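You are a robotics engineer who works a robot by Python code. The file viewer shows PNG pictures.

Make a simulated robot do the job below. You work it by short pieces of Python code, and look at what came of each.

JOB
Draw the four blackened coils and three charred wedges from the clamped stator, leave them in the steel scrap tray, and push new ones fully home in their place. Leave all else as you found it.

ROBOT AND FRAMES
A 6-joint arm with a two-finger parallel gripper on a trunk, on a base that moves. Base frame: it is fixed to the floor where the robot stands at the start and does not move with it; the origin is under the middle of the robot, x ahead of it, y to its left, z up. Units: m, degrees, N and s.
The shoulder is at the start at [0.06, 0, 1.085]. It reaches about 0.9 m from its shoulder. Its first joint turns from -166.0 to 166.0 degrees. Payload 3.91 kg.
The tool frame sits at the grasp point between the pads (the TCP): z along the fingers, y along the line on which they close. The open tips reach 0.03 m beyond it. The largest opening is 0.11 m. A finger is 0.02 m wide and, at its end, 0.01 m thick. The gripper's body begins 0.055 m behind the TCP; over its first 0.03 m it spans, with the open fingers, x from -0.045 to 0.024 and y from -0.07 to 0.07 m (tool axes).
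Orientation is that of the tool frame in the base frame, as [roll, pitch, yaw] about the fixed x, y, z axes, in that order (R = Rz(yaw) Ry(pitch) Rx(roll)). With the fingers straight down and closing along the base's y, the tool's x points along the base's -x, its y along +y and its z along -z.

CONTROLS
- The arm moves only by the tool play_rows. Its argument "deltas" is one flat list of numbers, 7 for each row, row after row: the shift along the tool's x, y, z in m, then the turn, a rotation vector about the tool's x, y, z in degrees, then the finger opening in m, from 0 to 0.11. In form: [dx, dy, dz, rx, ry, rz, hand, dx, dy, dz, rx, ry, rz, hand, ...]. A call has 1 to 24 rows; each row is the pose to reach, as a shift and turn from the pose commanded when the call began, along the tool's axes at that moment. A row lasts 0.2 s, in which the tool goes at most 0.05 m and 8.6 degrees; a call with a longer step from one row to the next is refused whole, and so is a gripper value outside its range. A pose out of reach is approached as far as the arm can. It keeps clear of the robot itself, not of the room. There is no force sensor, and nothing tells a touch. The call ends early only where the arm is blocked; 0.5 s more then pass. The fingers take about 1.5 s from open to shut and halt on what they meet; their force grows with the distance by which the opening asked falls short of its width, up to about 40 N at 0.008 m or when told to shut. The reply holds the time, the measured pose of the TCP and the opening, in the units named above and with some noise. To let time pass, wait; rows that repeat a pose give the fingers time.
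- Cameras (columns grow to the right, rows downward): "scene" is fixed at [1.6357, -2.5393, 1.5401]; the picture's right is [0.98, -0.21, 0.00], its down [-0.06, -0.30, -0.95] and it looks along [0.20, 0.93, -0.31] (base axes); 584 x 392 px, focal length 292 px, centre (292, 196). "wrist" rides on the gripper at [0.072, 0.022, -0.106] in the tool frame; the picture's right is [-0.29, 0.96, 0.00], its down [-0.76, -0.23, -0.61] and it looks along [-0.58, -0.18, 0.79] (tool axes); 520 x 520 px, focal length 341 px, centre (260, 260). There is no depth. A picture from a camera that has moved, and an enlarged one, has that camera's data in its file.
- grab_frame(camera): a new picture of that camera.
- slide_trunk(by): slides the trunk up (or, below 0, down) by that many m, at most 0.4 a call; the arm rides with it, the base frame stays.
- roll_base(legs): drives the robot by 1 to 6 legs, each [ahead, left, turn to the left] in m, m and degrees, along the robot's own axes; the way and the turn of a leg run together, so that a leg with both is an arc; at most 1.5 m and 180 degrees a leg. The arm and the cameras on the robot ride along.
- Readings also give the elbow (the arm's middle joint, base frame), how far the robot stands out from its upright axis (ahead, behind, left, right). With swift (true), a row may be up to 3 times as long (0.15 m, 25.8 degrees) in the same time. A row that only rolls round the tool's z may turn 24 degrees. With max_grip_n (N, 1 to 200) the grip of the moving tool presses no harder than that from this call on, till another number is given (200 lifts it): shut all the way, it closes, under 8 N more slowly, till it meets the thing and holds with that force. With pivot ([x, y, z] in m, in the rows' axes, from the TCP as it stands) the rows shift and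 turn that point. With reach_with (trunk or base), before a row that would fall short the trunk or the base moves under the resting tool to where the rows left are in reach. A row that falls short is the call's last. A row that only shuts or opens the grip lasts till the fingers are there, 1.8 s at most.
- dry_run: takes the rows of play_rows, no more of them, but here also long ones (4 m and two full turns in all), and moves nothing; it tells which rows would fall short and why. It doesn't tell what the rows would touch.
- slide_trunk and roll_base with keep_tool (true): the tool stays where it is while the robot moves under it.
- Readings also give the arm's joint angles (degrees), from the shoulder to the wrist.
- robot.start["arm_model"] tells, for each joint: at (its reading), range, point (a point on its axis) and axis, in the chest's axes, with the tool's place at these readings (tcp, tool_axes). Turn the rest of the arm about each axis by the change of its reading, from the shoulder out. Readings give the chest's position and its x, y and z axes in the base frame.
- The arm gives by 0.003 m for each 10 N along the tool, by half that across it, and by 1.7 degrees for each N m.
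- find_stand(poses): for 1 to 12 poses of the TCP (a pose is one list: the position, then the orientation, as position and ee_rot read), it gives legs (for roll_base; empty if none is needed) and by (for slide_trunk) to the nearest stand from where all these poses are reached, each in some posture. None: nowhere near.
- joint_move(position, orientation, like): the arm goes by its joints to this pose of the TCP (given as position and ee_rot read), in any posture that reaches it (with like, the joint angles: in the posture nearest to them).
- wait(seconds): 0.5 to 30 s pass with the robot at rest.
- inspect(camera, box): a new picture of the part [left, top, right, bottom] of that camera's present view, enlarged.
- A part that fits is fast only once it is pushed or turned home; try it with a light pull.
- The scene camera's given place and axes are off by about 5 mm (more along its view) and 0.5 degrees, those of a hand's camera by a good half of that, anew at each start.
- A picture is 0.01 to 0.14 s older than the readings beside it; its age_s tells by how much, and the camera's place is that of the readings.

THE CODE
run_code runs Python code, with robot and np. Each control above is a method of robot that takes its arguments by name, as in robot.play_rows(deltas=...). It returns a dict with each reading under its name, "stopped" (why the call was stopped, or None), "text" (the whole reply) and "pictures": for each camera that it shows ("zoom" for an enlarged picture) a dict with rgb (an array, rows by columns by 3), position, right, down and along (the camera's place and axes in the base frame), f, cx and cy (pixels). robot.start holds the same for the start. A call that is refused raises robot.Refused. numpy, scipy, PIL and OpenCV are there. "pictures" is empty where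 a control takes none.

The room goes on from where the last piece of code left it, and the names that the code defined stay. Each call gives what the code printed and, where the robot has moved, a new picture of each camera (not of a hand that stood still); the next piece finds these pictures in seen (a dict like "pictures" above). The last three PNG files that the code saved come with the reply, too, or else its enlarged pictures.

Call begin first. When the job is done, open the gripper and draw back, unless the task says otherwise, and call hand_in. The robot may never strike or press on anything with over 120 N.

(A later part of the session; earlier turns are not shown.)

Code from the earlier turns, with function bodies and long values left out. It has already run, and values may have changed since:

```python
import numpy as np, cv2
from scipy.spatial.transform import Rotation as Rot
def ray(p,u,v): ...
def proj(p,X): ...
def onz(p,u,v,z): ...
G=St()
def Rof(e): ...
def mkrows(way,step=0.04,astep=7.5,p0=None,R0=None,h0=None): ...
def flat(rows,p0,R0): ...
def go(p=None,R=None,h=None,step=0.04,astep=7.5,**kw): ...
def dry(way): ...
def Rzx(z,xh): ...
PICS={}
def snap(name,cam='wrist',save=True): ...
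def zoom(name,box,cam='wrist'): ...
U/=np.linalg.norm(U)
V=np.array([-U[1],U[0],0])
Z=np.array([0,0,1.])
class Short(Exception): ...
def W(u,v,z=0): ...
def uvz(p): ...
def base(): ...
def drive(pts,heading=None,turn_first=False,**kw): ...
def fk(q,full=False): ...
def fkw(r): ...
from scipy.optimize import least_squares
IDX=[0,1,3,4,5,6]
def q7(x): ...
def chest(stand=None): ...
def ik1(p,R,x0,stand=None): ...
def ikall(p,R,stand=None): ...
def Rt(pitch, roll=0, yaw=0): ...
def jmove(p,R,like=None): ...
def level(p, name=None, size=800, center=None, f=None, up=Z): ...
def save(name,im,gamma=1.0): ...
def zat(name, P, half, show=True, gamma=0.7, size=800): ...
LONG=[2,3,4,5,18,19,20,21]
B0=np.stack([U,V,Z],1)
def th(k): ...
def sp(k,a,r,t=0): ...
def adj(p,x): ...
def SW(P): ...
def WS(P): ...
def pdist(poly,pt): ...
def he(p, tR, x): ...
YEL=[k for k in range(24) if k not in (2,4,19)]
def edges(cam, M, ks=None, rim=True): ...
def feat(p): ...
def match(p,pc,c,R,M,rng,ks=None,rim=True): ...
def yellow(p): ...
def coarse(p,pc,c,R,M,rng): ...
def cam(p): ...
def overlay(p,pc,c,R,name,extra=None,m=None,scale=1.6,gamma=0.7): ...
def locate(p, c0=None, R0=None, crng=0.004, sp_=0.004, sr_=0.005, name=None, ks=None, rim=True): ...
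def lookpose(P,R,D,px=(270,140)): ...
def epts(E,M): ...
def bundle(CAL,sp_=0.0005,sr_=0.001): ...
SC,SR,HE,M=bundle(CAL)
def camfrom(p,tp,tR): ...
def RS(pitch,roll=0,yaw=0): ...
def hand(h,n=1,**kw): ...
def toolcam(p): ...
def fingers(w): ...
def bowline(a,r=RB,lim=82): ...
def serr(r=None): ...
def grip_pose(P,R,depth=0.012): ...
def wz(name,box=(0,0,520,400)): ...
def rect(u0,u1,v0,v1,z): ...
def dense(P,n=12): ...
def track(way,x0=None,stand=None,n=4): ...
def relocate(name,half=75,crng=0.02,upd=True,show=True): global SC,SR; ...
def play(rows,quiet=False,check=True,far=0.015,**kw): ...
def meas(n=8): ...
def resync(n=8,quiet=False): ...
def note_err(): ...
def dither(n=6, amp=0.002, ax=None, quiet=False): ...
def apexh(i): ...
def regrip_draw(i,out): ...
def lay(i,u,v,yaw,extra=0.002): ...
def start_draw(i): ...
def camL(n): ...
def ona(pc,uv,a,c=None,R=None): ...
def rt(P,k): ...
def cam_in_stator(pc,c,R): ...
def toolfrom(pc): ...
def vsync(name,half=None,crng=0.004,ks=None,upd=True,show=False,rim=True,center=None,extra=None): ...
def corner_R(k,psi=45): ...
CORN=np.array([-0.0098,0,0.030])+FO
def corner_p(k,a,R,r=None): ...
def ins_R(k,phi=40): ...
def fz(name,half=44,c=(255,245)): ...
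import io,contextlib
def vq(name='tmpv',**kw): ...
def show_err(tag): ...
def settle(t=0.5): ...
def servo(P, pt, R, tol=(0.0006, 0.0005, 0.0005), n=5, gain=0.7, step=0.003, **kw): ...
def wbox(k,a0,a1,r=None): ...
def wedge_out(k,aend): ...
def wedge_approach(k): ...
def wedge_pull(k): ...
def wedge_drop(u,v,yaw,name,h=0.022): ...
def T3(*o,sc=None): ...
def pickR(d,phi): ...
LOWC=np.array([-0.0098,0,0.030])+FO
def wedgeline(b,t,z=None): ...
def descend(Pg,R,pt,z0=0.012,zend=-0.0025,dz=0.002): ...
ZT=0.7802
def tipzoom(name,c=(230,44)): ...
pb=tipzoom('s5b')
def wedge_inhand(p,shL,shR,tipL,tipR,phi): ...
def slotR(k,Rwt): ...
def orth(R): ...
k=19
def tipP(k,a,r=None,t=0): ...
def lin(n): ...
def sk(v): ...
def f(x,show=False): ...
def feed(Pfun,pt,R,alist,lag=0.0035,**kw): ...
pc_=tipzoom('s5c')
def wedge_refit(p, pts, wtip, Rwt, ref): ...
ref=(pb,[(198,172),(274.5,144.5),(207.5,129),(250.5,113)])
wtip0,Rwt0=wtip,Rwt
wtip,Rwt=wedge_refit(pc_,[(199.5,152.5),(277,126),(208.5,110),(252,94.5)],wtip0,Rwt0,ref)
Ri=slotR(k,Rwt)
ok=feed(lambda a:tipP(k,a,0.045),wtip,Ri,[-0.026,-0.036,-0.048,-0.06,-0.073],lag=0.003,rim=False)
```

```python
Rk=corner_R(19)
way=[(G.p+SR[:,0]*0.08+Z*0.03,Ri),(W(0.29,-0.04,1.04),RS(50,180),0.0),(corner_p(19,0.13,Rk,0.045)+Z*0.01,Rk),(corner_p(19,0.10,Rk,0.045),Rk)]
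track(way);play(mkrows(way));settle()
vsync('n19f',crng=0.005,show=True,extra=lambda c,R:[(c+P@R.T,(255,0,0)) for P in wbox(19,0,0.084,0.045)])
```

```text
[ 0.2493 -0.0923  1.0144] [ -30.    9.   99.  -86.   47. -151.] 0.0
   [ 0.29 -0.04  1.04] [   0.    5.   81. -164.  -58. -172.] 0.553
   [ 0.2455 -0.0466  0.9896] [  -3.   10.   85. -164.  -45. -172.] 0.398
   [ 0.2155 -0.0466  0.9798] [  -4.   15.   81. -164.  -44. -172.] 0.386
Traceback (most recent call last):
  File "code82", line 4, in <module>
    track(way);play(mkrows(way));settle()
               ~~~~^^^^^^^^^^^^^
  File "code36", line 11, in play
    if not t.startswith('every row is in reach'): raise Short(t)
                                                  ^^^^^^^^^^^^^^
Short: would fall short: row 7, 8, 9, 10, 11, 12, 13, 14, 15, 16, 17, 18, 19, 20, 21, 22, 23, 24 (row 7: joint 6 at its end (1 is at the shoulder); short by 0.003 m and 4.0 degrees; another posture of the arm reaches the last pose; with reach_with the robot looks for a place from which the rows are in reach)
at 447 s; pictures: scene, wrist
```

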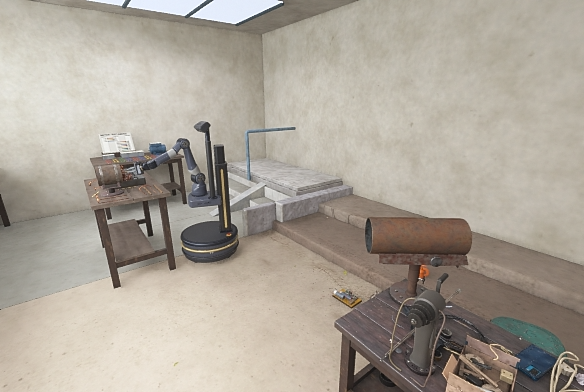

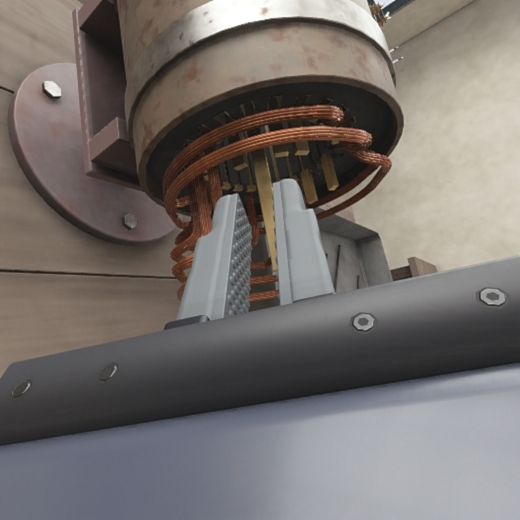

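```python
def curx(): return np.array(G.last['joint angles'])[IDX]
def pick_sol(p,R,stand=None):
    S=[x for x in ikall(p,R,stand) if x[4]>0]
    if not S: raise Short('no ik')
    return min(S,key=lambda x:abs(x[3]))
def transit(p,R,h=None,xg=None,step=0.035,astep=7.0,show=False,**kw):
    x0=curx();xg=pick_sol(p,R) if xg is None else xg;c,C=chest()
    E0=Rot.from_matrix(G.R@(C@fk(q7(x0))[1]).T).as_rotvec();E1=Rot.from_matrix(R@(C@fk(q7(xg))[1]).T).as_rotvec()
    N=200;Rs=[Rot.from_rotvec(E0*(1-s)+E1*s).as_matrix()@C@fk(q7(x0+(xg-x0)*s))[1] for s in np.linspace(0,1,N+1)]
    d=np.array([max(np.degrees(Rot.from_matrix(Rs[i].T@Rs[i+1]).magnitude())/astep,np.linalg.norm(p-G.p)/N/step) for i in range(N)]);cs=np.r_[0,np.cumsum(d)]
    n=max(1,int(np.ceil(cs[-1])));ii=[int(np.searchsorted(cs,cs[-1]*j/n-1e-9)) for j in range(1,n+1)];ii[-1]=N
    rows=[(G.p+(p-G.p)*i/N,Rs[i] if i<N else R,G.hand if h is None else h) for i in ii]
    if show: print('transit',np.round(x0),'->',np.round(xg),n,'max tool z up',max(r[1][2,2] for r in rows))
    return play(rows,**kw)
go(G.p+SR[:,0]*0.09+Z*0.04,Ri,quiet=True)
transit(W(0.29,-0.04,1.04),Rk,0.0,show=True,quiet=True)
play(mkrows([(corner_p(19,0.13,Rk,0.045)+Z*0.01,Rk),(corner_p(19,0.10,Rk,0.045),Rk)]));settle()
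vsync('n19f',crng=0.005,show=True,extra=lambda c,R:[(c+P@R.T,(255,0,0)) for P in wbox(19,0,0.084,0.045)])
```

```text
transit [ -32.    7.  100.  -85.   49. -152.] -> [ 10.   6.  84.  42.  62. -31.] 36 max tool z up -0.29025934283588195
t 457.2 pos [0.8068, 0.2744, 0.9801] rot [150.0, 40.7, 3.7] w 0.0 J [3.3, 17.0, 0.0, 81.9, 42.7, 50.1, -31.9] stop None
  err mm [-0.9845  1.432   0.3141] deg [ 0.1758 -0.4524 -0.1993]
 loc n 64 med px 0.11 d mm [-0.3336 -0.858  -0.7943] deg [-0.0304  0.0647  0.0127]
 vsync tip err mm [-0.1039 -0.3044 -0.1062] deg [ 0.0483 -0.5367 -0.0929]
at 458 s; pictures: scene, wrist, n19fo.png
```

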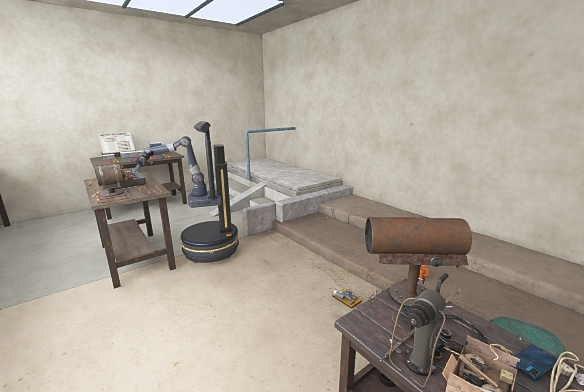

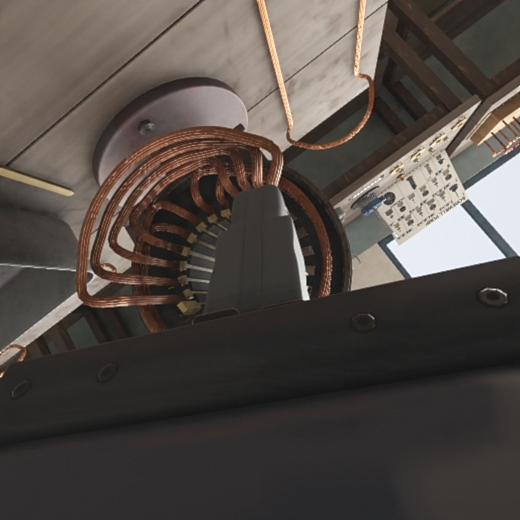

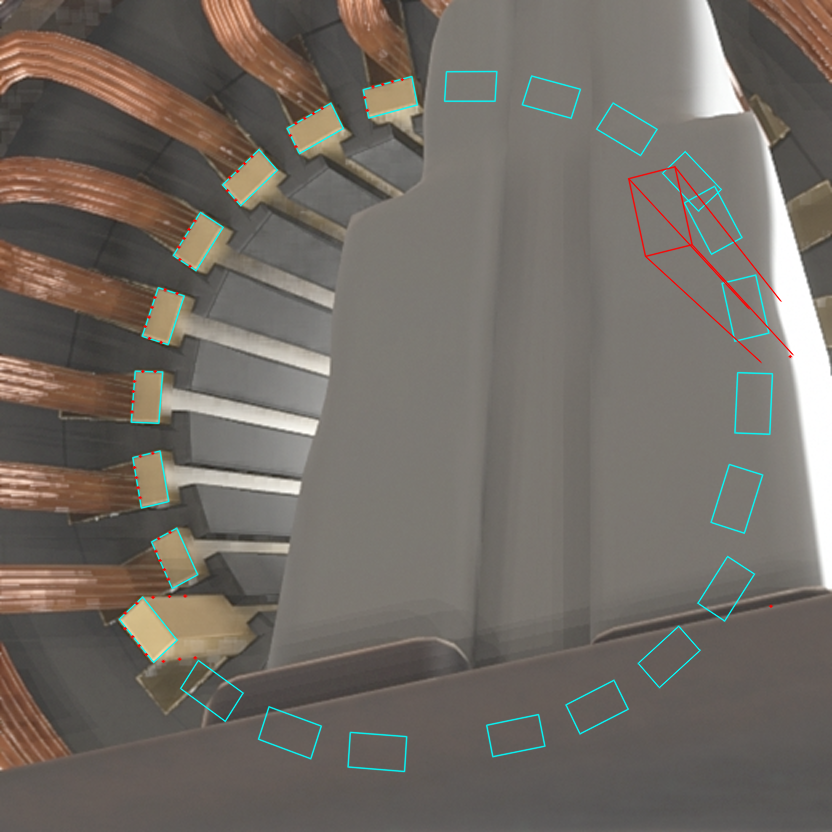

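```python
def push_wedge(k,Rk):
    F=lambda a:tipP(k,a,0.0448)
    ok=feed(F,CORN,Rk,[0.088,0.075,0.06,0.045,0.032,0.027],lag=0.003,rim=False)
    if not ok: return
    ok=feed(F,CORN,Rk,[0.025,0.023,0.0215,0.020,0.0185,0.017],lag=0.0038,rim=False)
    go(F(0.03)-Rk@CORN,Rk,step=0.003,quiet=True);go(F(0.06)-Rk@CORN,Rk,h=0.05,step=0.01,quiet=True);settle()
    vsync('n%dg'%k,crng=0.003,upd=False);cc,Rr=PICS['n%dg'%k]['loc']
    p=wz('n%dh'%k,[210,170,330,290]);overlay(p,cam(p),cc,Rr,'n%dho'%k,gamma=0.5)
push_wedge(19,Rk)
```

```text
a 88.0 err [-0.84 -0.22 -0.7 ] [-0.21 -0.05 -0.1 ] w 0.0
  a 75.0 err [-0.9  -0.31 -1.13] [ 0.13  0.35 -0.11] w 0.0
  a 60.0 err [-0.75 -0.3  -0.87] [0.07 0.34 0.  ] w 0.0
  a 45.0 err [-0.38  0.1  -0.79] [ 0.04  0.36 -0.01] w 0.0
  a 32.0 err [ 0.2  -0.1  -1.53] [0.05 0.44 0.06] w 0.0
  a 27.0 err [ 0.02 -0.83 -0.32] [0.04 0.48 0.08] w 0.0
  a 25.0 err [-0.66 -0.49 -0.09] [0.03 0.47 0.09] w 0.0
  a 23.0 err [ 0.41 -0.63  0.09] [0.02 0.46 0.12] w 0.0
  a 21.5 err [ 0.83 -0.54  0.02] [0.01 0.42 0.19] w 0.0
  a 20.0 err [ 2.2  -0.58 -0.  ] [0.06 0.36 0.16] w 0.0
  a 18.5 err [ 3.51 -0.6   0.02] [0.06 0.16 0.18] w 0.0
  a 17.0 err [ 4.91 -0.59  0.05] [0.01 0.02 0.29] w 0.0
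LAG
 loc n 117 med px 0.25 d mm [-0.3176  0.9008  0.5042] deg [ 0.1706 -0.3486 -0.0621]
 vsync tip err mm [-0.2282  0.6079 -0.4221] deg [-0.2132  0.4877 -0.0627]
at 479 s; pictures: scene, wrist, n19ho.png
```

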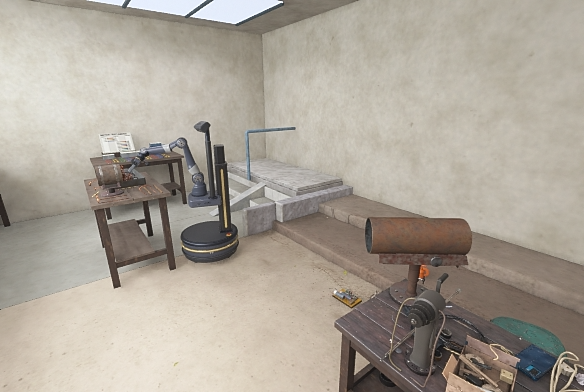

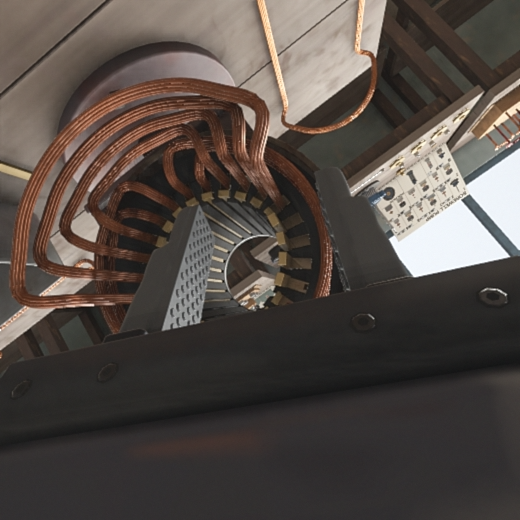

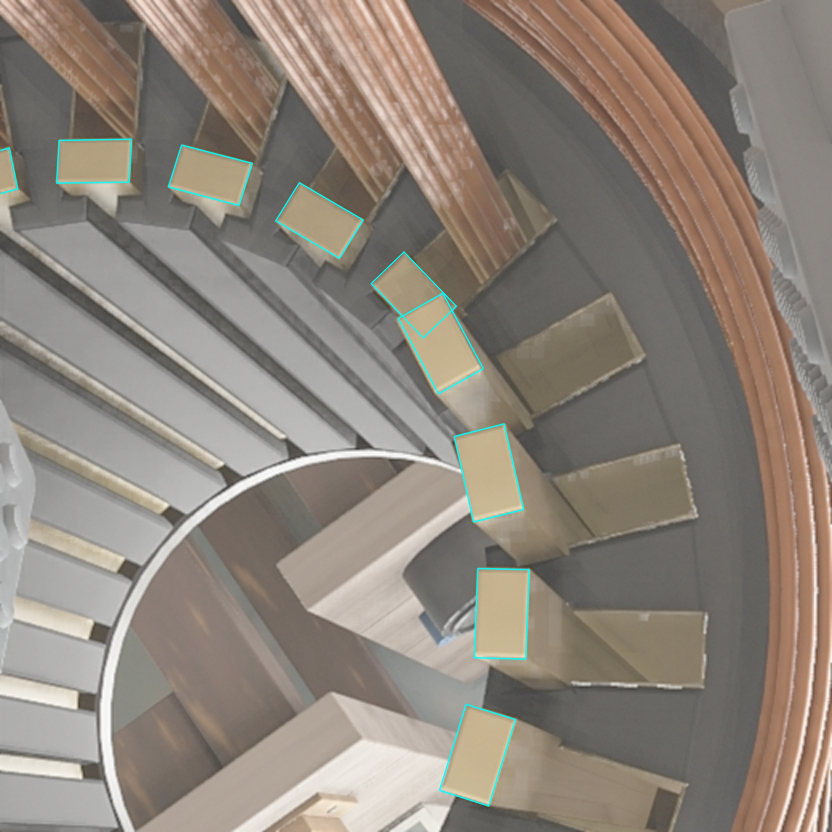

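```python
go(G.p+SR[:,0]*0.06+Z*0.05,h=0.08,quiet=True)
Rv=pickR(-U,70)
pv=lookpose(W(0.13,0.11,0.78),Rv,0.33,(260,100));print(uvz(pv))
transit(W(0.29,0.1,1.03),Rv,show=True,quiet=True)
go(W(0.27,0.10,0.97),Rv);settle()
p=wz('u0',[120,0,400,280]);save('u0',cv2.resize(np.uint8(p['rgb']),None,fx=1.6,fy=1.6,interpolation=cv2.INTER_CUBIC),0.8)
go(W(0.35,0.08,0.93),pickR(-U,50));settle()
p=wz('u1',[120,0,400,280]);save('u1',cv2.resize(np.uint8(p['rgb']),None,fx=1.6,fy=1.6,interpolation=cv2.INTER_CUBIC),0.8)
```

```text
[0.2086 0.1091 0.9819]
transit [  4.  13.  79.  40.  56. -27.] -> [ 15.  24.  55.  12.  85. 147.] 25 max tool z up -0.6658385663527491
t 486.6 pos [0.7942, 0.4297, 0.9664] rot [-179.7, -20.2, -155.6] w 0.08 J [12.8, 25.4, 0.0, 63.2, 11.3, 74.7, 146.9] stop None
  err mm [-2.1891  1.2543 -3.6   ] deg [-0.2813  0.2006 -0.14  ]
t 488.1 pos [0.8747, 0.4434, 0.9286] rot [179.7, -40.2, -155.4] w 0.08 J [22.3, 8.3, 0.0, 97.2, 35.2, 47.9, 121.0] stop None
  err mm [-3.3084  0.1409 -1.4   ] deg [ 0.2296  0.1999 -0.2363]
at 489 s; pictures: scene, wrist, u0.png, u1.png
```

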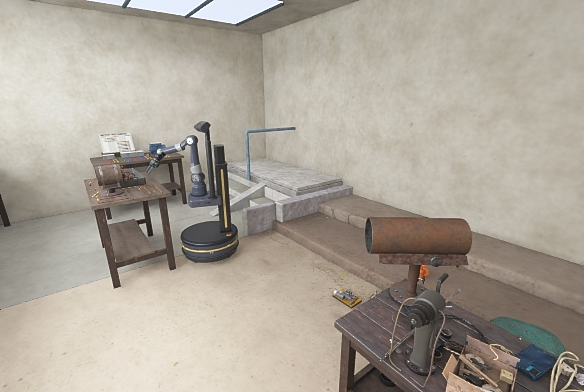

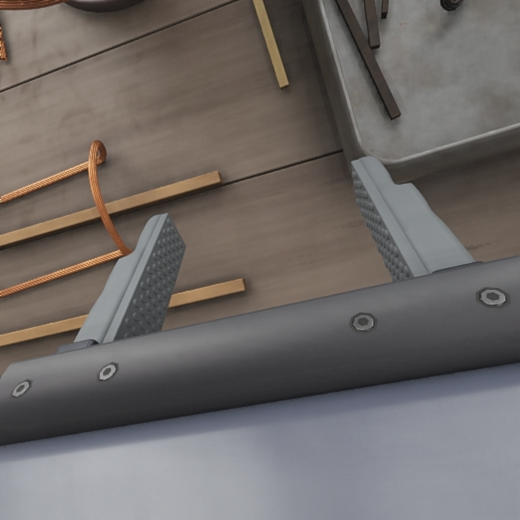

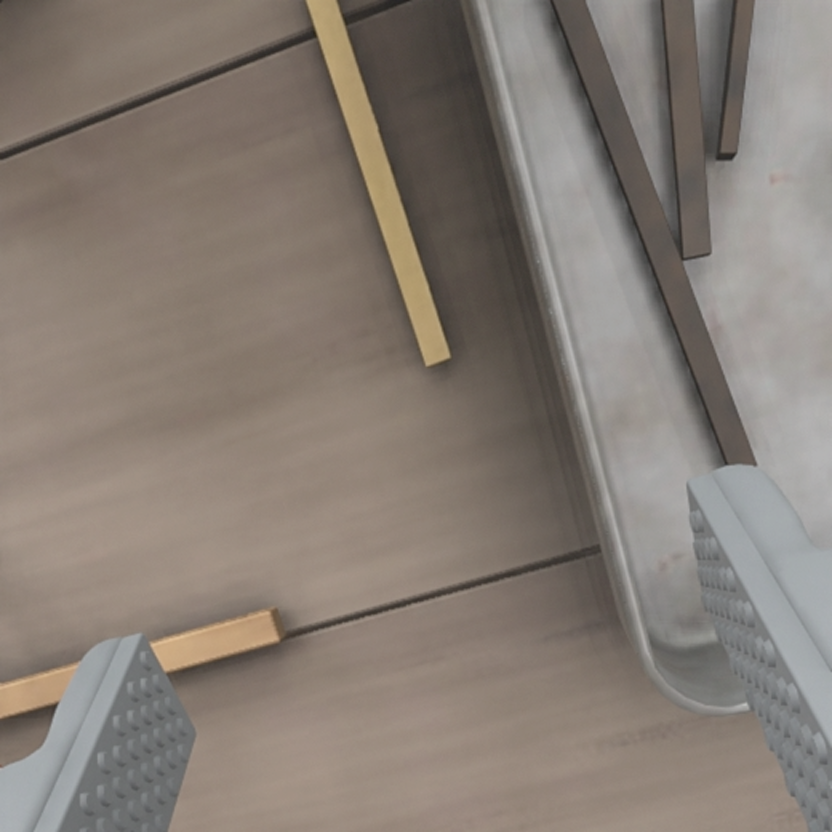

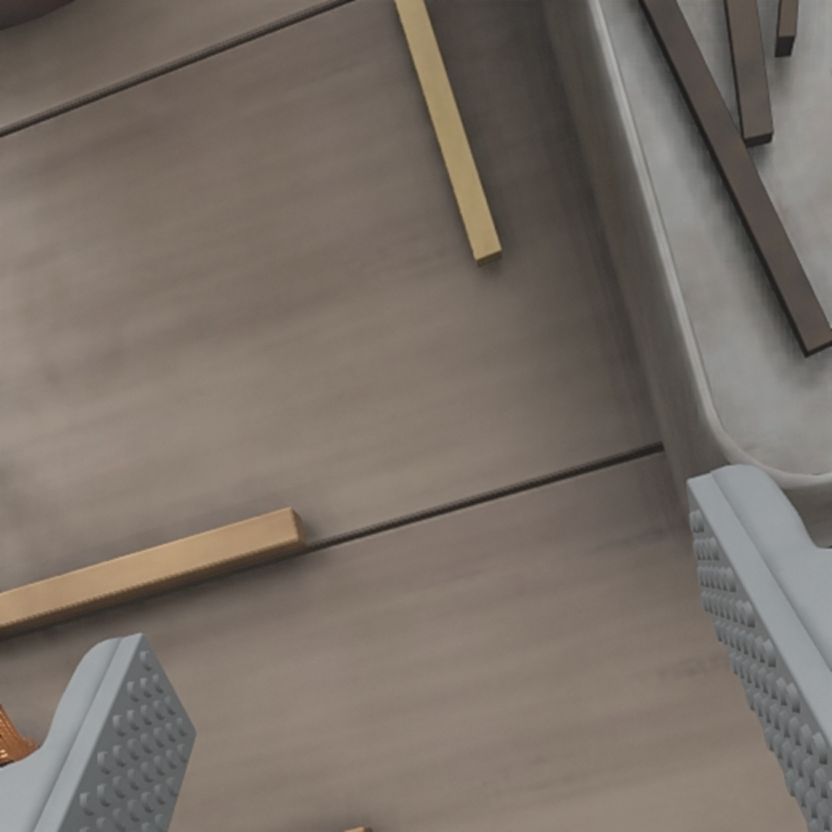

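```python
def OZ(n,u,v,z,s=1.6): return onz(cam(PICS[n]),u/s,v/s,z)
w2b=T3(('u0',438,361,1.6),('u1',488,255,1.6))
for n,b,t in [('u0',(438,361),(323,0)),('u1',(488,255),(411,0))]:
    print(uvz(OZ(n,*b,ZT+0.0043)),uvz(OZ(n,*t,ZT+0.0043)))
w2b=OZ('u0',438,361,ZT+0.0043);d2=OZ('u0',323,0,ZT+0.0043)-w2b;d2/=np.linalg.norm(d2);print(d2@B0)
for z in (0.835,0.84,0.845):
    print(z,[np.round(uvz(OZ('u0',*uv,z)),4) for uv in [(470,0),(630,620)]],[np.round(uvz(OZ('u1',*uv,z)),4) for uv in [(595,0),(700,390)]])
print('wall foot',uvz(OZ('u1',663,447,ZT)))
Rs_=pickR(d2,74);Pg=w2b+d2*0.012;Pg[2]=ZT
print([np.round(x) for x in ikall(Pg-Rs_@LOWC,Rs_)])
R40=pickR(-U,40);print([np.round(x) for x in ikall(W(0.365,0.085,ZT)-R40@LOWC,R40)])
```

```text
[0.2109 0.103  0.7841] [0.55 0.55]
[0.2108 0.1024 0.7845] [0.1192 0.0974 0.7845]
[0.2112 0.1035 0.7845] [0.1347 0.0995 0.7845]
[-0.9985 -0.0549  0.    ]
0.835 [array([0.1488, 0.1316, 0.835 ]), array([0.2866, 0.1354, 0.835 ])] [array([0.1921, 0.138 , 0.835 ]), array([0.282 , 0.1392, 0.835 ])]
0.84 [array([0.1506, 0.1314, 0.84  ]), array([0.2857, 0.1351, 0.84  ])] [array([0.196 , 0.1372, 0.84  ]), array([0.2838, 0.1383, 0.84  ])]
0.845 [array([0.1523, 0.1312, 0.845 ]), array([0.2847, 0.1349, 0.845 ])] [array([0.1998, 0.1363, 0.845 ]), array([0.2856, 0.1375, 0.845 ])]
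wall foot [0.2743 0.1362 0.7802]
[array([  9.,  44.,  61.,  10.,  62., 145.])]
[array([  31.,   19.,  115., -102.,  -37., -112.]), array([ 31.,  19., 115.,  77.,  37.,  68.])]
at 489 s; pictures: none, as the robot has not moved
```

```python
Rs_=Rot.from_rotvec(U*np.radians(5)).as_matrix()@pickR(d2,74);print('tool z in uvz',Rs_[:,2]@B0)
Pg=w2b+d2*0.008;Pg[2]=ZT
go(Pg+Z*0.12-Rs_@LOWC,Rs_,0.015,quiet=True)
go(Pg+Z*0.07-Rs_@LOWC,Rs_,quiet=True);dither(4,ax=Z)
go(Pg+Z*0.015-Rs_@LOWC,Rs_,step=0.01);settle()
p=wz('u2',[120,60,400,340]);overlay(p,cam(p),None,None,'u2o',[(wedgeline(w2b,w2b+d2*0.157),(255,0,0))])
```

```text
tool z in uvz [-0.2752  0.0687 -0.9589]
 trim [ 0.0094  1.9704 -1.4912] [-0.0929  0.1292  0.0193] sd [0.7155 0.5214 0.5874]
t 494.5 pos [0.7355, 0.3995, 0.8279] rot [174.9, -15.8, -150.8] w 0.0149 J [6.5, 39.8, 0.0, 64.9, 4.3, 59.4, 148.8] stop None
  err mm [ 0.672  -1.4417  1.3088] deg [-0.0929  0.1292  0.0193]
at 495 s; pictures: scene, wrist, u2o.png
```

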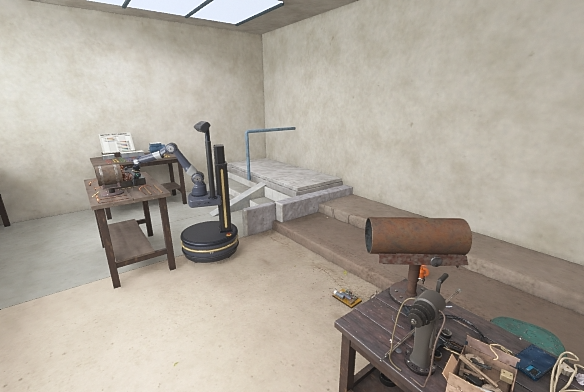

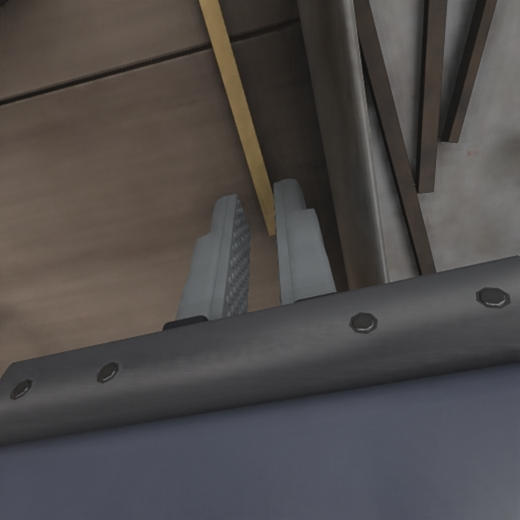

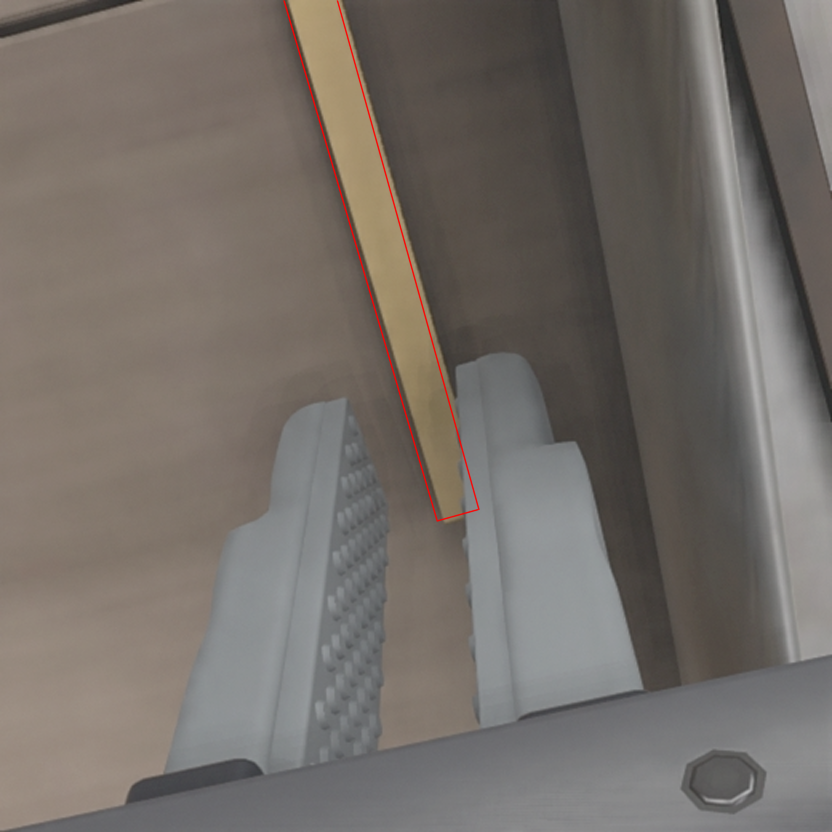

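```python
for z in (0.006,0.002,-0.0005):
    go(Pg+Z*z-Rs_@LOWC,Rs_,step=0.004,quiet=True);r=G.last;print(z,((np.array(r['position'])+Rof(r['ee_rot'])@LOWC)[2]-ZT)*1000)
hand(0.0,2)
go(G.p+Z*0.01,step=0.003,quiet=True);go(G.p+Z*0.03-V*0.004,step=0.01,quiet=True)
zoom('u3',[120,0,400,280])
Rl=Rot.from_rotvec(U*np.radians(2.5)).as_matrix()@pickR(-U,74)
Pl=W(0.402,0.085,ZT)
go(Pl+Z*0.04-Rl@LOWC,Rl,step=0.025)
zoom('u4',[60,0,460,400])
```

```text
0.006 7.10150550136901
0.002 2.6015055013690613
-0.0005 1.0015055013690155
t 497.5 pos [0.7349, 0.3986, 0.8126] rot [174.9, -15.9, -150.8] w 0.0058 J [6.6, 40.9, 0.0, 65.8, 4.4, 57.3, 148.6] stop None
  err mm [-0.2486 -2.0095  1.5088] deg [-0.1008  0.2289  0.0194]
t 501.9 pos [0.9221, 0.4674, 0.8524] rot [177.4, -16.1, -154.6] w 0.0058 J [18.9, 12.8, 0.0, 98.8, 10.0, 54.9, 136.7] stop None
  err mm [-0.5793 -1.9858  0.7351] deg [-0.0021  0.1156  0.0405]
at 502 s; pictures: scene, wrist, 1135_zoom.png, 1138_zoom.png
```

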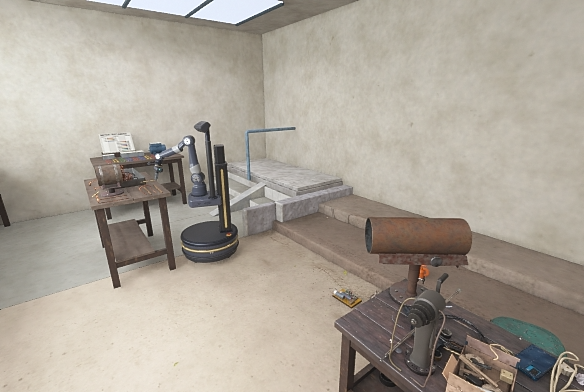

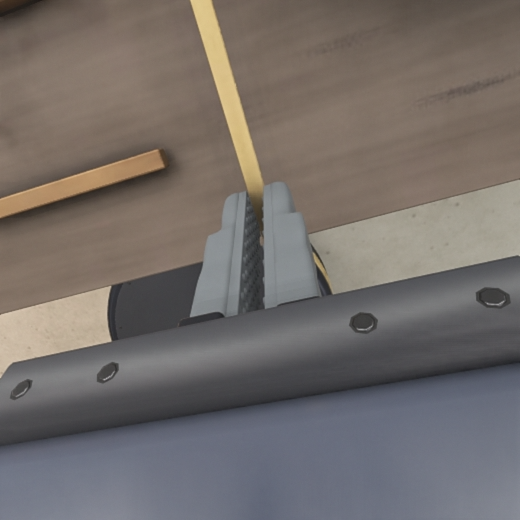

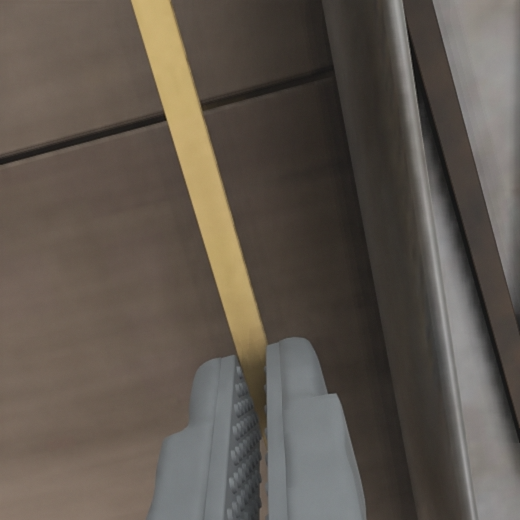

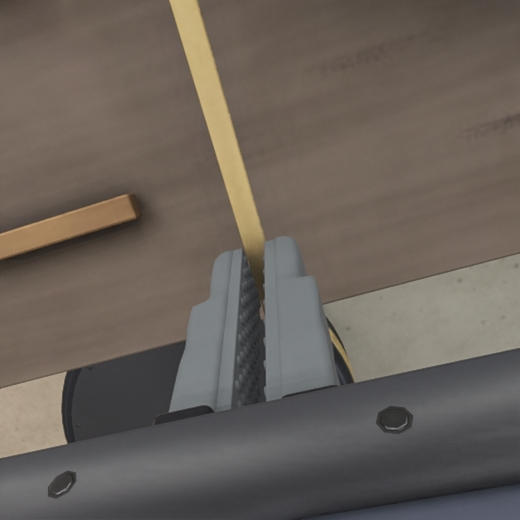

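```python
go(Pl+Z*0.008-Rl@LOWC,Rl,step=0.012,quiet=True);go(Pl+Z*0.0012-Rl@LOWC,Rl,step=0.002,quiet=True)
hand(0.02,2,quiet=True);go(G.p+Z*0.03,quiet=True)
R40=pickR(-U,40);Pg=W(0.368,0.085,ZT)
track([(Pg+Z*0.04-R40@LOWC,R40)])
go(Pg+Z*0.04-R40@LOWC,R40);settle()
p=wz('u5',[110,0,410,300]);save('u5',cv2.resize(np.uint8(p['rgb']),None,fx=1.6,fy=1.6,interpolation=cv2.INTER_CUBIC),0.8)
```

```text
[0.3842 0.0855 0.8472] [ 32.  13. 113.  68.  40.  80.] 0.0
t 506.8 pos [0.9072, 0.4622, 0.8472] rot [179.8, -49.7, -155.6] w 0.0198 J [30.2, 11.6, 0.0, 114.3, 68.0, 38.5, 80.7] stop None
  err mm [-0.169  -1.8727 -0.007 ] deg [ 0.1283 -0.3003 -0.396 ]
at 507 s; pictures: scene, wrist, u5.png
```

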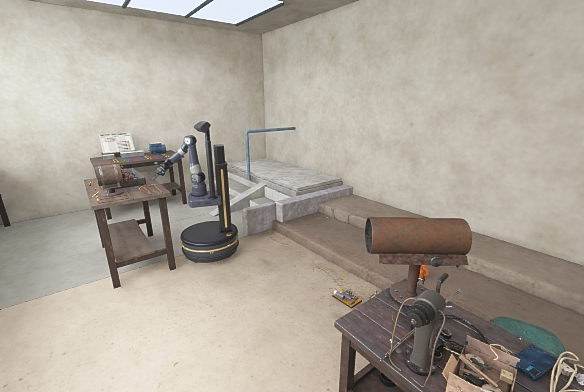

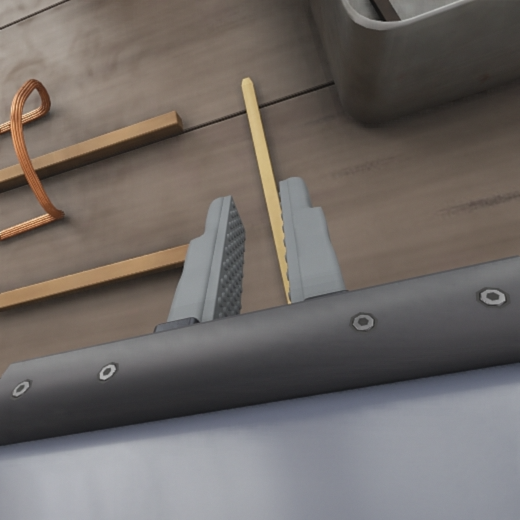

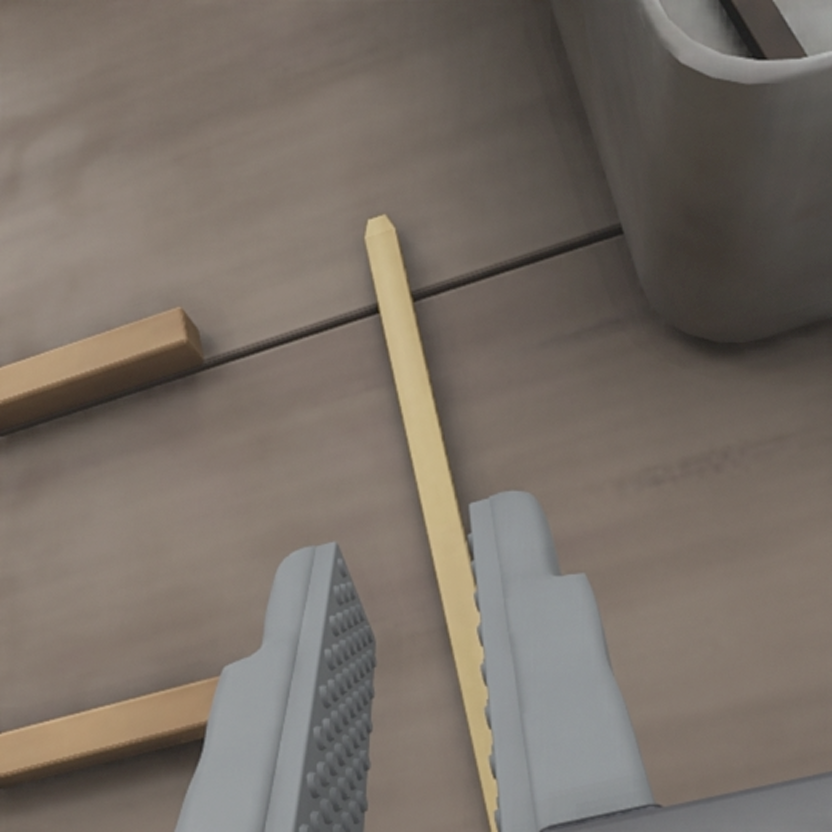

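```python
def wedge_on_table(n,seed,ymax=None):
    p=PICS[n];F=feat(p);m=((F[...,1]>1.3*F[...,2])&(F[...,1]>0.82*F[...,0])).astype(np.uint8)
    if ymax: m[int(ymax):]=0
    nl,lab=cv2.connectedComponents(m);l=lab[int(seed[1]),int(seed[0])];assert l>0
    ys,xs=np.nonzero(lab==l);pc=cam(p)
    D=pc['along']+np.outer((xs+.5-pc['cx'])/pc['f'],pc['right'])+np.outer((ys+.5-pc['cy'])/pc['f'],pc['down'])
    X=pc['position']+D*((ZT+0.0035-pc['position'][2])/D[:,2])[:,None];c=X.mean(0);d=np.linalg.svd(X-c,full_matrices=False)[2][0]
    s_=(X-c)@d;return c+d*s_.min(),c+d*s_.max()
def wedge_pick(tip,d,name):
    d=np.array([d[0],d[1],0]);d/=np.linalg.norm(d);R=pickR(d,40);Pg=tip-d*0.115;Pg[2]=ZT
    descend(Pg,R,LOWC,zend=-0.002)
    go(Pg-Z*0.0005-R@LOWC,R,quiet=True)
    hand(0.0,2,max_grip_n=40);settle();phi=90+np.degrees(np.arcsin(-Rof(G.last['ee_rot'])[2,0]));print('pitch',np.degrees(np.arcsin(-Rof(G.last['ee_rot'])[2,2])))
    pa=tipzoom(name+'a');pa2=wz(name+'a2',[140,0,420,280])
    go(G.p+Z*0.012,step=0.003,quiet=True);go(G.p+Z*0.09,step=0.02);settle()
    pb=tipzoom(name+'b');save('cmp',np.hstack([pa['rgb'],pb['rgb'],pa2['rgb']]));return pb
a_,b_=wedge_on_table('u5',(400/1.6,320/1.6),ymax=520/1.6)
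if a_@U>b_@U: a_,b_=b_,a_
print(uvz(a_),uvz(b_))
pb2=wedge_pick(a_,a_-b_,'u6')
```

```text
[0.2528 0.0833 0.7837] [0.3318 0.0835 0.7837]
 trim [-1.4114 -2.0912 -0.157 ] [ 0.0967 -0.1749 -0.4063] sd [0.8078 0.7293 0.15  ]
 z cmd 8.0  read 7.9
 z cmd 6.0  read 8.1
 z cmd 4.0  read 5.5
 z cmd 2.0  read 2.3
 z cmd 0.0  read 0.5
 z cmd -2.0  read -1.1
t 515.3 pos [0.9074, 0.4633, 0.8074] rot [-179.9, -50.2, -155.2] w 0.0059 J [30.9, 17.4, 0.0, 117.0, 78.6, 37.2, 66.6] stop None
  err mm [0.6642 0.3948 0.693 ] deg [-0.0647  0.1998  0.0602]
pitch 39.799927292381376
t 518.3 pos [0.9078, 0.4636, 0.9098] rot [-179.8, -50.1, -155.3] w 0.0059 J [30.9, 5.5, 0.0, 108.2, 56.4, 45.4, 95.8] stop None
  err mm [1.1529 0.5007 1.093 ] deg [-0.1286  0.0997  0.0368]
at 519 s; pictures: scene, wrist, cmp.png
```

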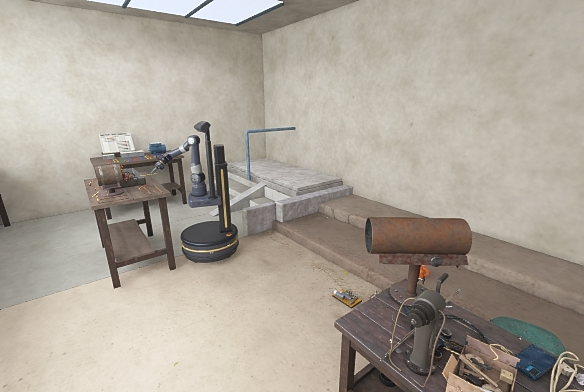

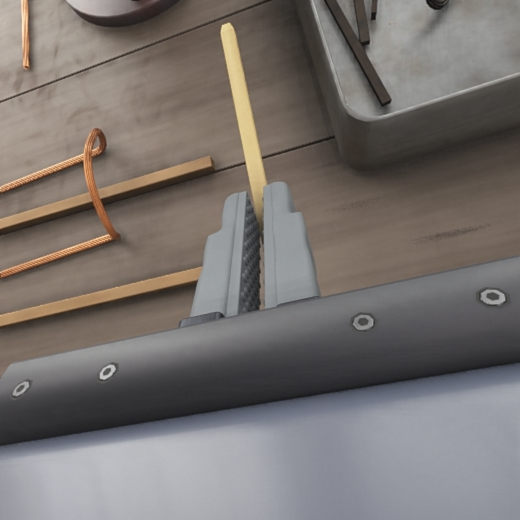

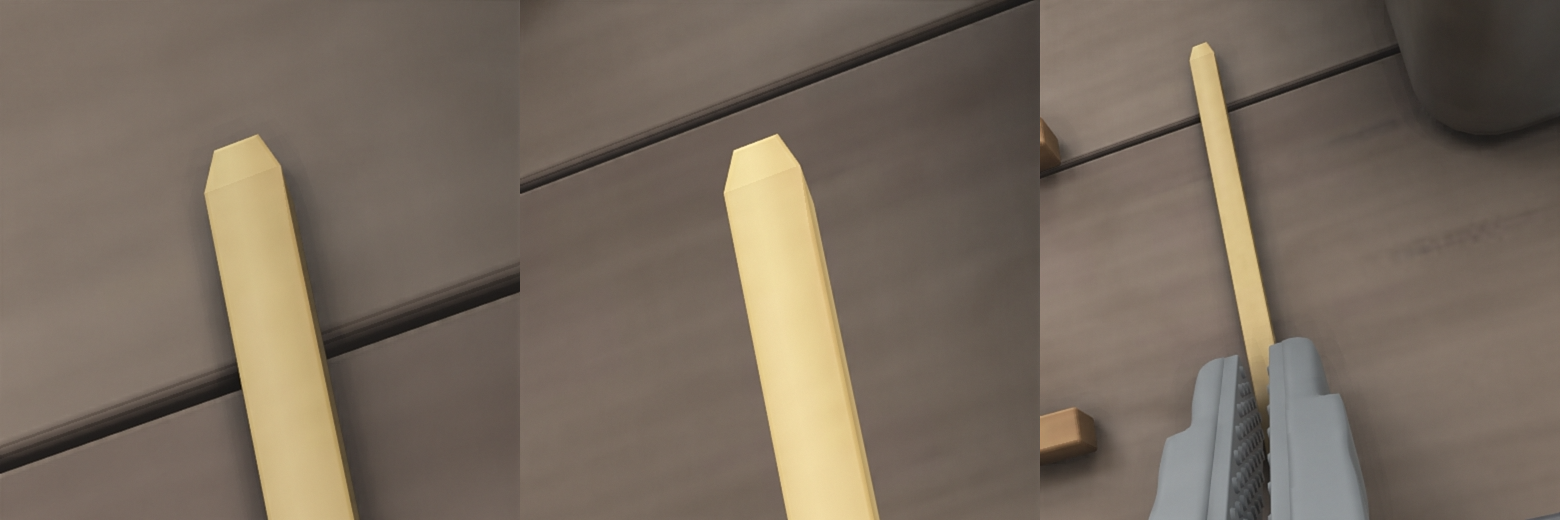

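```python
pts=[(204.5,193),(281,165.5),(214,150.5),(257.5,134.5)]
wtip,Rwt=wedge_inhand(pb2,*pts,39.85);Rwt=orth(Rwt);ref=(pb2,pts);wtip0,Rwt0=wtip,Rwt
YEL.append(19)
k=4;Ri=slotR(k,Rwt);RW=0.0455
way=[(G.p+Z*0.10,G.R),(tipP(k,0.13)+Z*0.04-Ri@wtip,Ri),(tipP(k,0.10)-Ri@wtip,Ri),(tipP(k,0.045)-Ri@wtip,Ri)]
track(way+[(tipP(k,-0.076)-Ri@wtip,Ri)]);play(mkrows(way));settle()
vsync('n4a',crng=0.005,show=True,rim=False)
servo(tipP(k,0.028),wtip,Ri,tol=(0.0015,0.0008,0.0008),step=0.005,crng=0.003,rim=False)
servo(tipP(k,0.012),wtip,Ri,tol=(0.0015,0.0006,0.0006),step=0.004,rim=False)
vsync('n4b',crng=0.002,show=True,upd=False,rim=False)
```

```text
shoulder w 7.2155028004529145 mid [108.6919   0.1366   4.3   ] tip w 4.156791488722523 [113.8244   0.057    3.4   ]
   [0.384  0.0842 1.0087] [ 32.   1.  95.  45.  58. 113.] 0.0
   [0.3474 0.0553 1.0154] [ 36.  19.  88.  76.  88. 145.] 0.0
   [0.3174 0.0553 0.9756] [ 32.  24.  89.  78.  84. 140.] 0.0
   [0.2624 0.0554 0.9758] [ 27.  30.  81.  79.  80. 144.] 0.0
   [0.1414 0.0554 0.9764] [ 18.  43.  60.  79.  72. 154.] 0.0
t 522.5 pos [0.8102, 0.3869, 0.9777] rot [-104.4, -17.6, 156.9] w 0.0059 J [26.8, 28.1, 0.0, 82.8, 79.3, 79.5, 142.9] stop None
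  err mm [2.1483 0.3288 1.8621] deg [0.0373 0.3766 0.3285]
 loc n 89 med px 0.26 d mm [-1.7259 -0.5552 -0.5928] deg [ 0.578  -0.7073  0.2813]
 vsync tip err mm [ 4.0814  0.1903 -0.7181] deg [-0.4313  1.1018 -0.0198]
  servo err [-1.56 -1.36 -0.34] [ 0.6  -0.74 -0.26]
  servo err [-0.52  0.23  0.01] [ 0.6  -0.76 -0.27]
  servo err [-0.23  1.02  0.83] [ 0.63 -0.65 -0.21]
  servo err [ 0.52 -0.42  0.05] [ 0.64 -0.63 -0.19]
 loc n 108 med px 0.40 d mm [-0.9784  0.3254 -0.0123] deg [-0.1666 -0.2672  0.545 ]
 vsync tip err mm [ 0.5073 -0.8032  1.2882] deg [ 0.6457 -0.635  -0.1929]
at 529 s; pictures: scene, wrist, n4ao.png, n4bo.png
```

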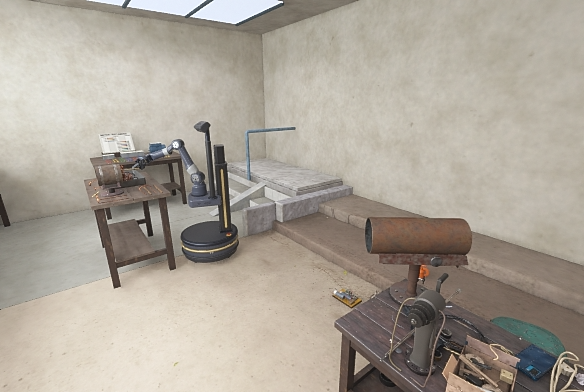

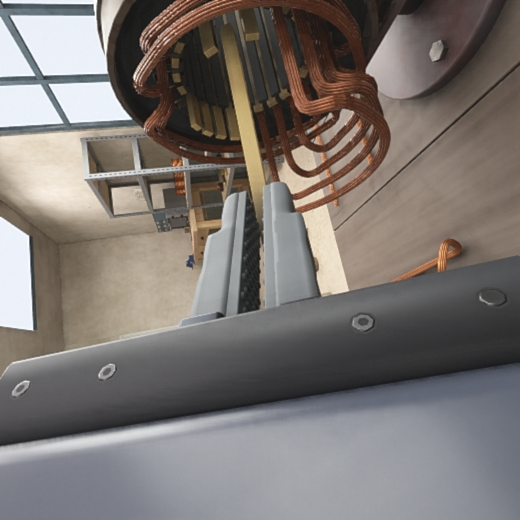

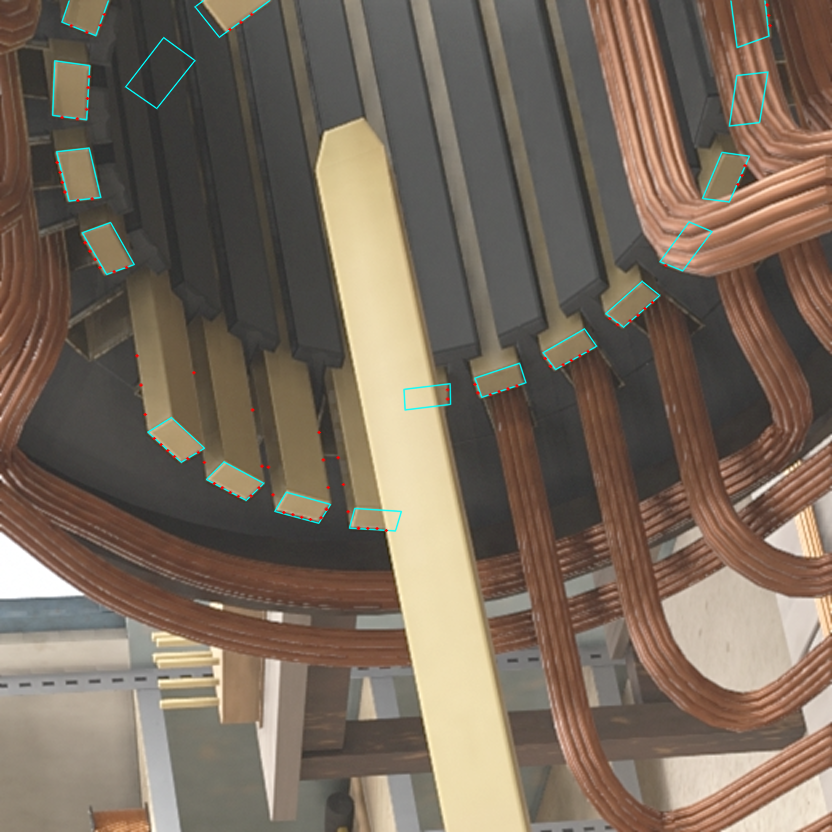

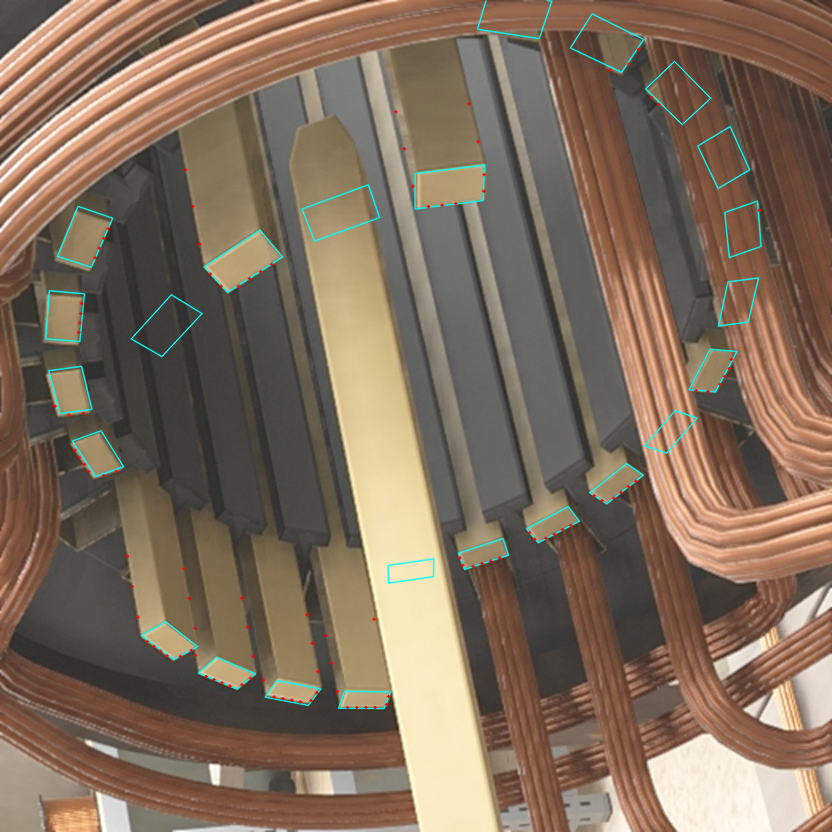

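```python
SHORT=[k_ for k_ in range(24) if k_ not in LONG]
def tipest(p,pt,**kw):
    with contextlib.redirect_stdout(io.StringIO()) as o: cc,R,m=locate(p,rim=False,**kw)
    tp,tR=toolfrom(cam(p));return ((tp+tR@pt)-cc)@R,R.T@tR,o.getvalue().strip()
p=PICS['n4b']
for ks,sr in [(None,0.003),(None,0.001),(SHORT,0.003),(SHORT,0.001),(SHORT+[3,5],0.003),(SHORT+[3,5],0.001)]:
    for crng in (0.002,0):
        X,A,o=tipest(p,wtip,crng=crng,sp_=0.002,sr_=sr,ks=ks);print(np.round(rt(X,4),2),np.round(np.degrees(Rot.from_matrix(A@(SR.T@Ri).T).as_rotvec()),2),o)
```

```text
[12.51 45.13 -0.2 ] [ 0.65 -0.64 -0.19] loc n 108 med px 0.40 d mm [-0.9784  0.3254 -0.0123] deg [-0.1666 -0.2672  0.545 ]
[12.6  45.22 -0.17] [ 0.64 -0.63 -0.2 ] loc n 107 med px 0.38 d mm [-1.0507  0.2282 -0.024 ] deg [-0.1578 -0.2717  0.5533]
[12.51 45.13 -0.19] [ 0.63 -0.62 -0.18] loc n 107 med px 0.37 d mm [-0.9731  0.3307 -0.0123] deg [-0.1529 -0.2797  0.5368]
[12.58 45.22 -0.16] [ 0.63 -0.62 -0.19] loc n 107 med px 0.37 d mm [-1.0424  0.2362 -0.0246] deg [-0.1496 -0.2813  0.544 ]
[11.13 44.48  0.04] [ 0.51 -0.77  0.32] loc n 56 med px 0.09 d mm [-0.014   0.9833  0.3869] deg [-0.0263 -0.1332  0.0317]
[11.13 44.48  0.04] [ 0.51 -0.77  0.32] loc n 56 med px 0.09 d mm [-0.0123  0.9851  0.3865] deg [-0.027  -0.1328  0.031 ]
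[11.07 44.45  0.01] [ 0.53 -0.79  0.34] loc n 56 med px 0.09 d mm [0.031  1.0262 0.3931] deg [-0.0435 -0.1116  0.0103]
[11.07 44.45  0.01] [ 0.53 -0.79  0.34] loc n 56 med px 0.09 d mm [0.031  1.0263 0.393 ] deg [-0.0436 -0.1118  0.0103]
[11.01 44.41 -0.06] [ 0.58 -0.83  0.34] loc n 63 med px 0.11 d mm [0.0758 1.0724 0.3874] deg [-0.0999 -0.0739  0.0117]
[11.03 44.42 -0.05] [ 0.58 -0.82  0.34] loc n 63 med px 0.11 d mm [0.0613 1.0595 0.3858] deg [-0.0954 -0.0819  0.0174]
[11.02 44.41 -0.03] [ 0.55 -0.81  0.35] loc n 61 med px 0.09 d mm [0.0721 1.0721 0.3896] deg [-0.0707 -0.0932  0.0062]
[11.01 44.4  -0.04] [ 0.56 -0.81  0.35] loc n 62 med px 0.10 d mm [0.0786 1.0785 0.3899] deg [-0.0767 -0.0881  0.0051]
at 529 s; pictures: none, as the robot has not moved
```

```python
def vsync(name,half=None,crng=0.004,ks=None,upd=True,show=False,rim=False,extra=None,sr_=0.0015):
    ks=SHORT if ks is None else ks
    pg=robot.grab_frame(camera='wrist')['pictures']['wrist']
    ring=SW(np.array([sp(k,a,0.05) for k in range(24) for a in (0,0.023)]));uv=np.clip(proj(pg,ring),0,520)
    lo,hi=uv.min(0)-4,uv.max(0)+4;c=(lo+hi)/2;half=half or max(44,(hi-lo).max()/2);c=np.clip(c,half,520-half)
    p=wz(name,[c[0]-half,c[1]-half,c[0]+half,c[1]+half]);pc=cam(p)
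    cc,R,m=locate(p,crng=crng,sp_=0.0015,sr_=sr_,ks=ks,rim=rim)
    tp,tR=toolfrom(pc);A=SR@R.T;tp=SC+A@(tp-cc);tR=A@tR
    tip=np.array([0,0,0.03]);print(' vsync tip err mm',((tp+tR@tip)-(G.p+G.R@tip))@SR*1000,'deg',np.degrees(Rot.from_matrix(tR@G.R.T).as_rotvec())@SR)
    p['loc']=(cc,R);p['tool']=(tp,tR);G.nfit=len(m[0])
    if show: overlay(p,pc,cc,R,name+'o',m=m[1],extra=extra(cc,R) if extra else None)
    if upd: G.p,G.R=tp,tR
    return tp,tR
RW=0.0451
vsync('n4c',crng=0.002)
servo(tipP(k,0.012),wtip,Ri,tol=(0.0015,0.0006,0.0006),step=0.004)
servo(tipP(k,0.002),wtip,Ri,tol=(0.0012,0.0004,0.0005),step=0.003)
ok=feed(lambda a:tipP(k,a),wtip,Ri,[0,-0.002,-0.004,-0.006,-0.008,-0.011,-0.014,-0.018],lag=0.0018)
vsync('n4d',crng=0.002,show=True,upd=False)
```

```text
loc n 56 med px 0.09 d mm [0.0183 1.0137 0.3921] deg [-0.0382 -0.1173  0.0169]
 vsync tip err mm [-0.979  -0.3449  1.0927] deg [ 0.521  -0.7823  0.3369]
  servo err [-0.4   0.46 -0.9 ] [-0.24 -0.12 -0.19]
  servo err [ 0.12 -0.37 -0.41] [-0.19 -0.19 -0.2 ]
  servo err [-0.34  0.39 -0.13] [-0.2  -0.19 -0.21]
  a 0.0 err [0.01 0.82 0.04] [-0.2  -0.17 -0.18] w 0.0059
  a -2.0 err [-0.25  0.4   0.21] [-0.18 -0.2  -0.19] w 0.0059
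  a -4.0 err [-0.43  0.73 -0.42] [-0.21 -0.16 -0.17] w 0.0059
  a -6.0 err [-0.11  1.13 -0.24] [-0.21 -0.15 -0.15] w 0.0059
  a -8.0 err [-0.27  0.88 -0.04] [-0.21 -0.16 -0.21] w 0.0059
  a -11.0 err [-0.57 -0.09  0.24] [-0.18 -0.21 -0.18] w 0.0059
  a -14.0 err [-0.84  0.03  0.51] [-0.17 -0.22 -0.1 ] w 0.0059
  a -18.0 err [-1.12  0.44  0.18] [-0.2  -0.13 -0.14] w 0.0059
 loc n 54 med px 0.10 d mm [-0.1839  0.4171  0.1096] deg [-0.069  -0.152   0.0245]
 vsync tip err mm [-1.1029  0.1653  0.3881] deg [-0.2085 -0.1297 -0.1522]
at 541 s; pictures: scene, wrist, n4do.png
```

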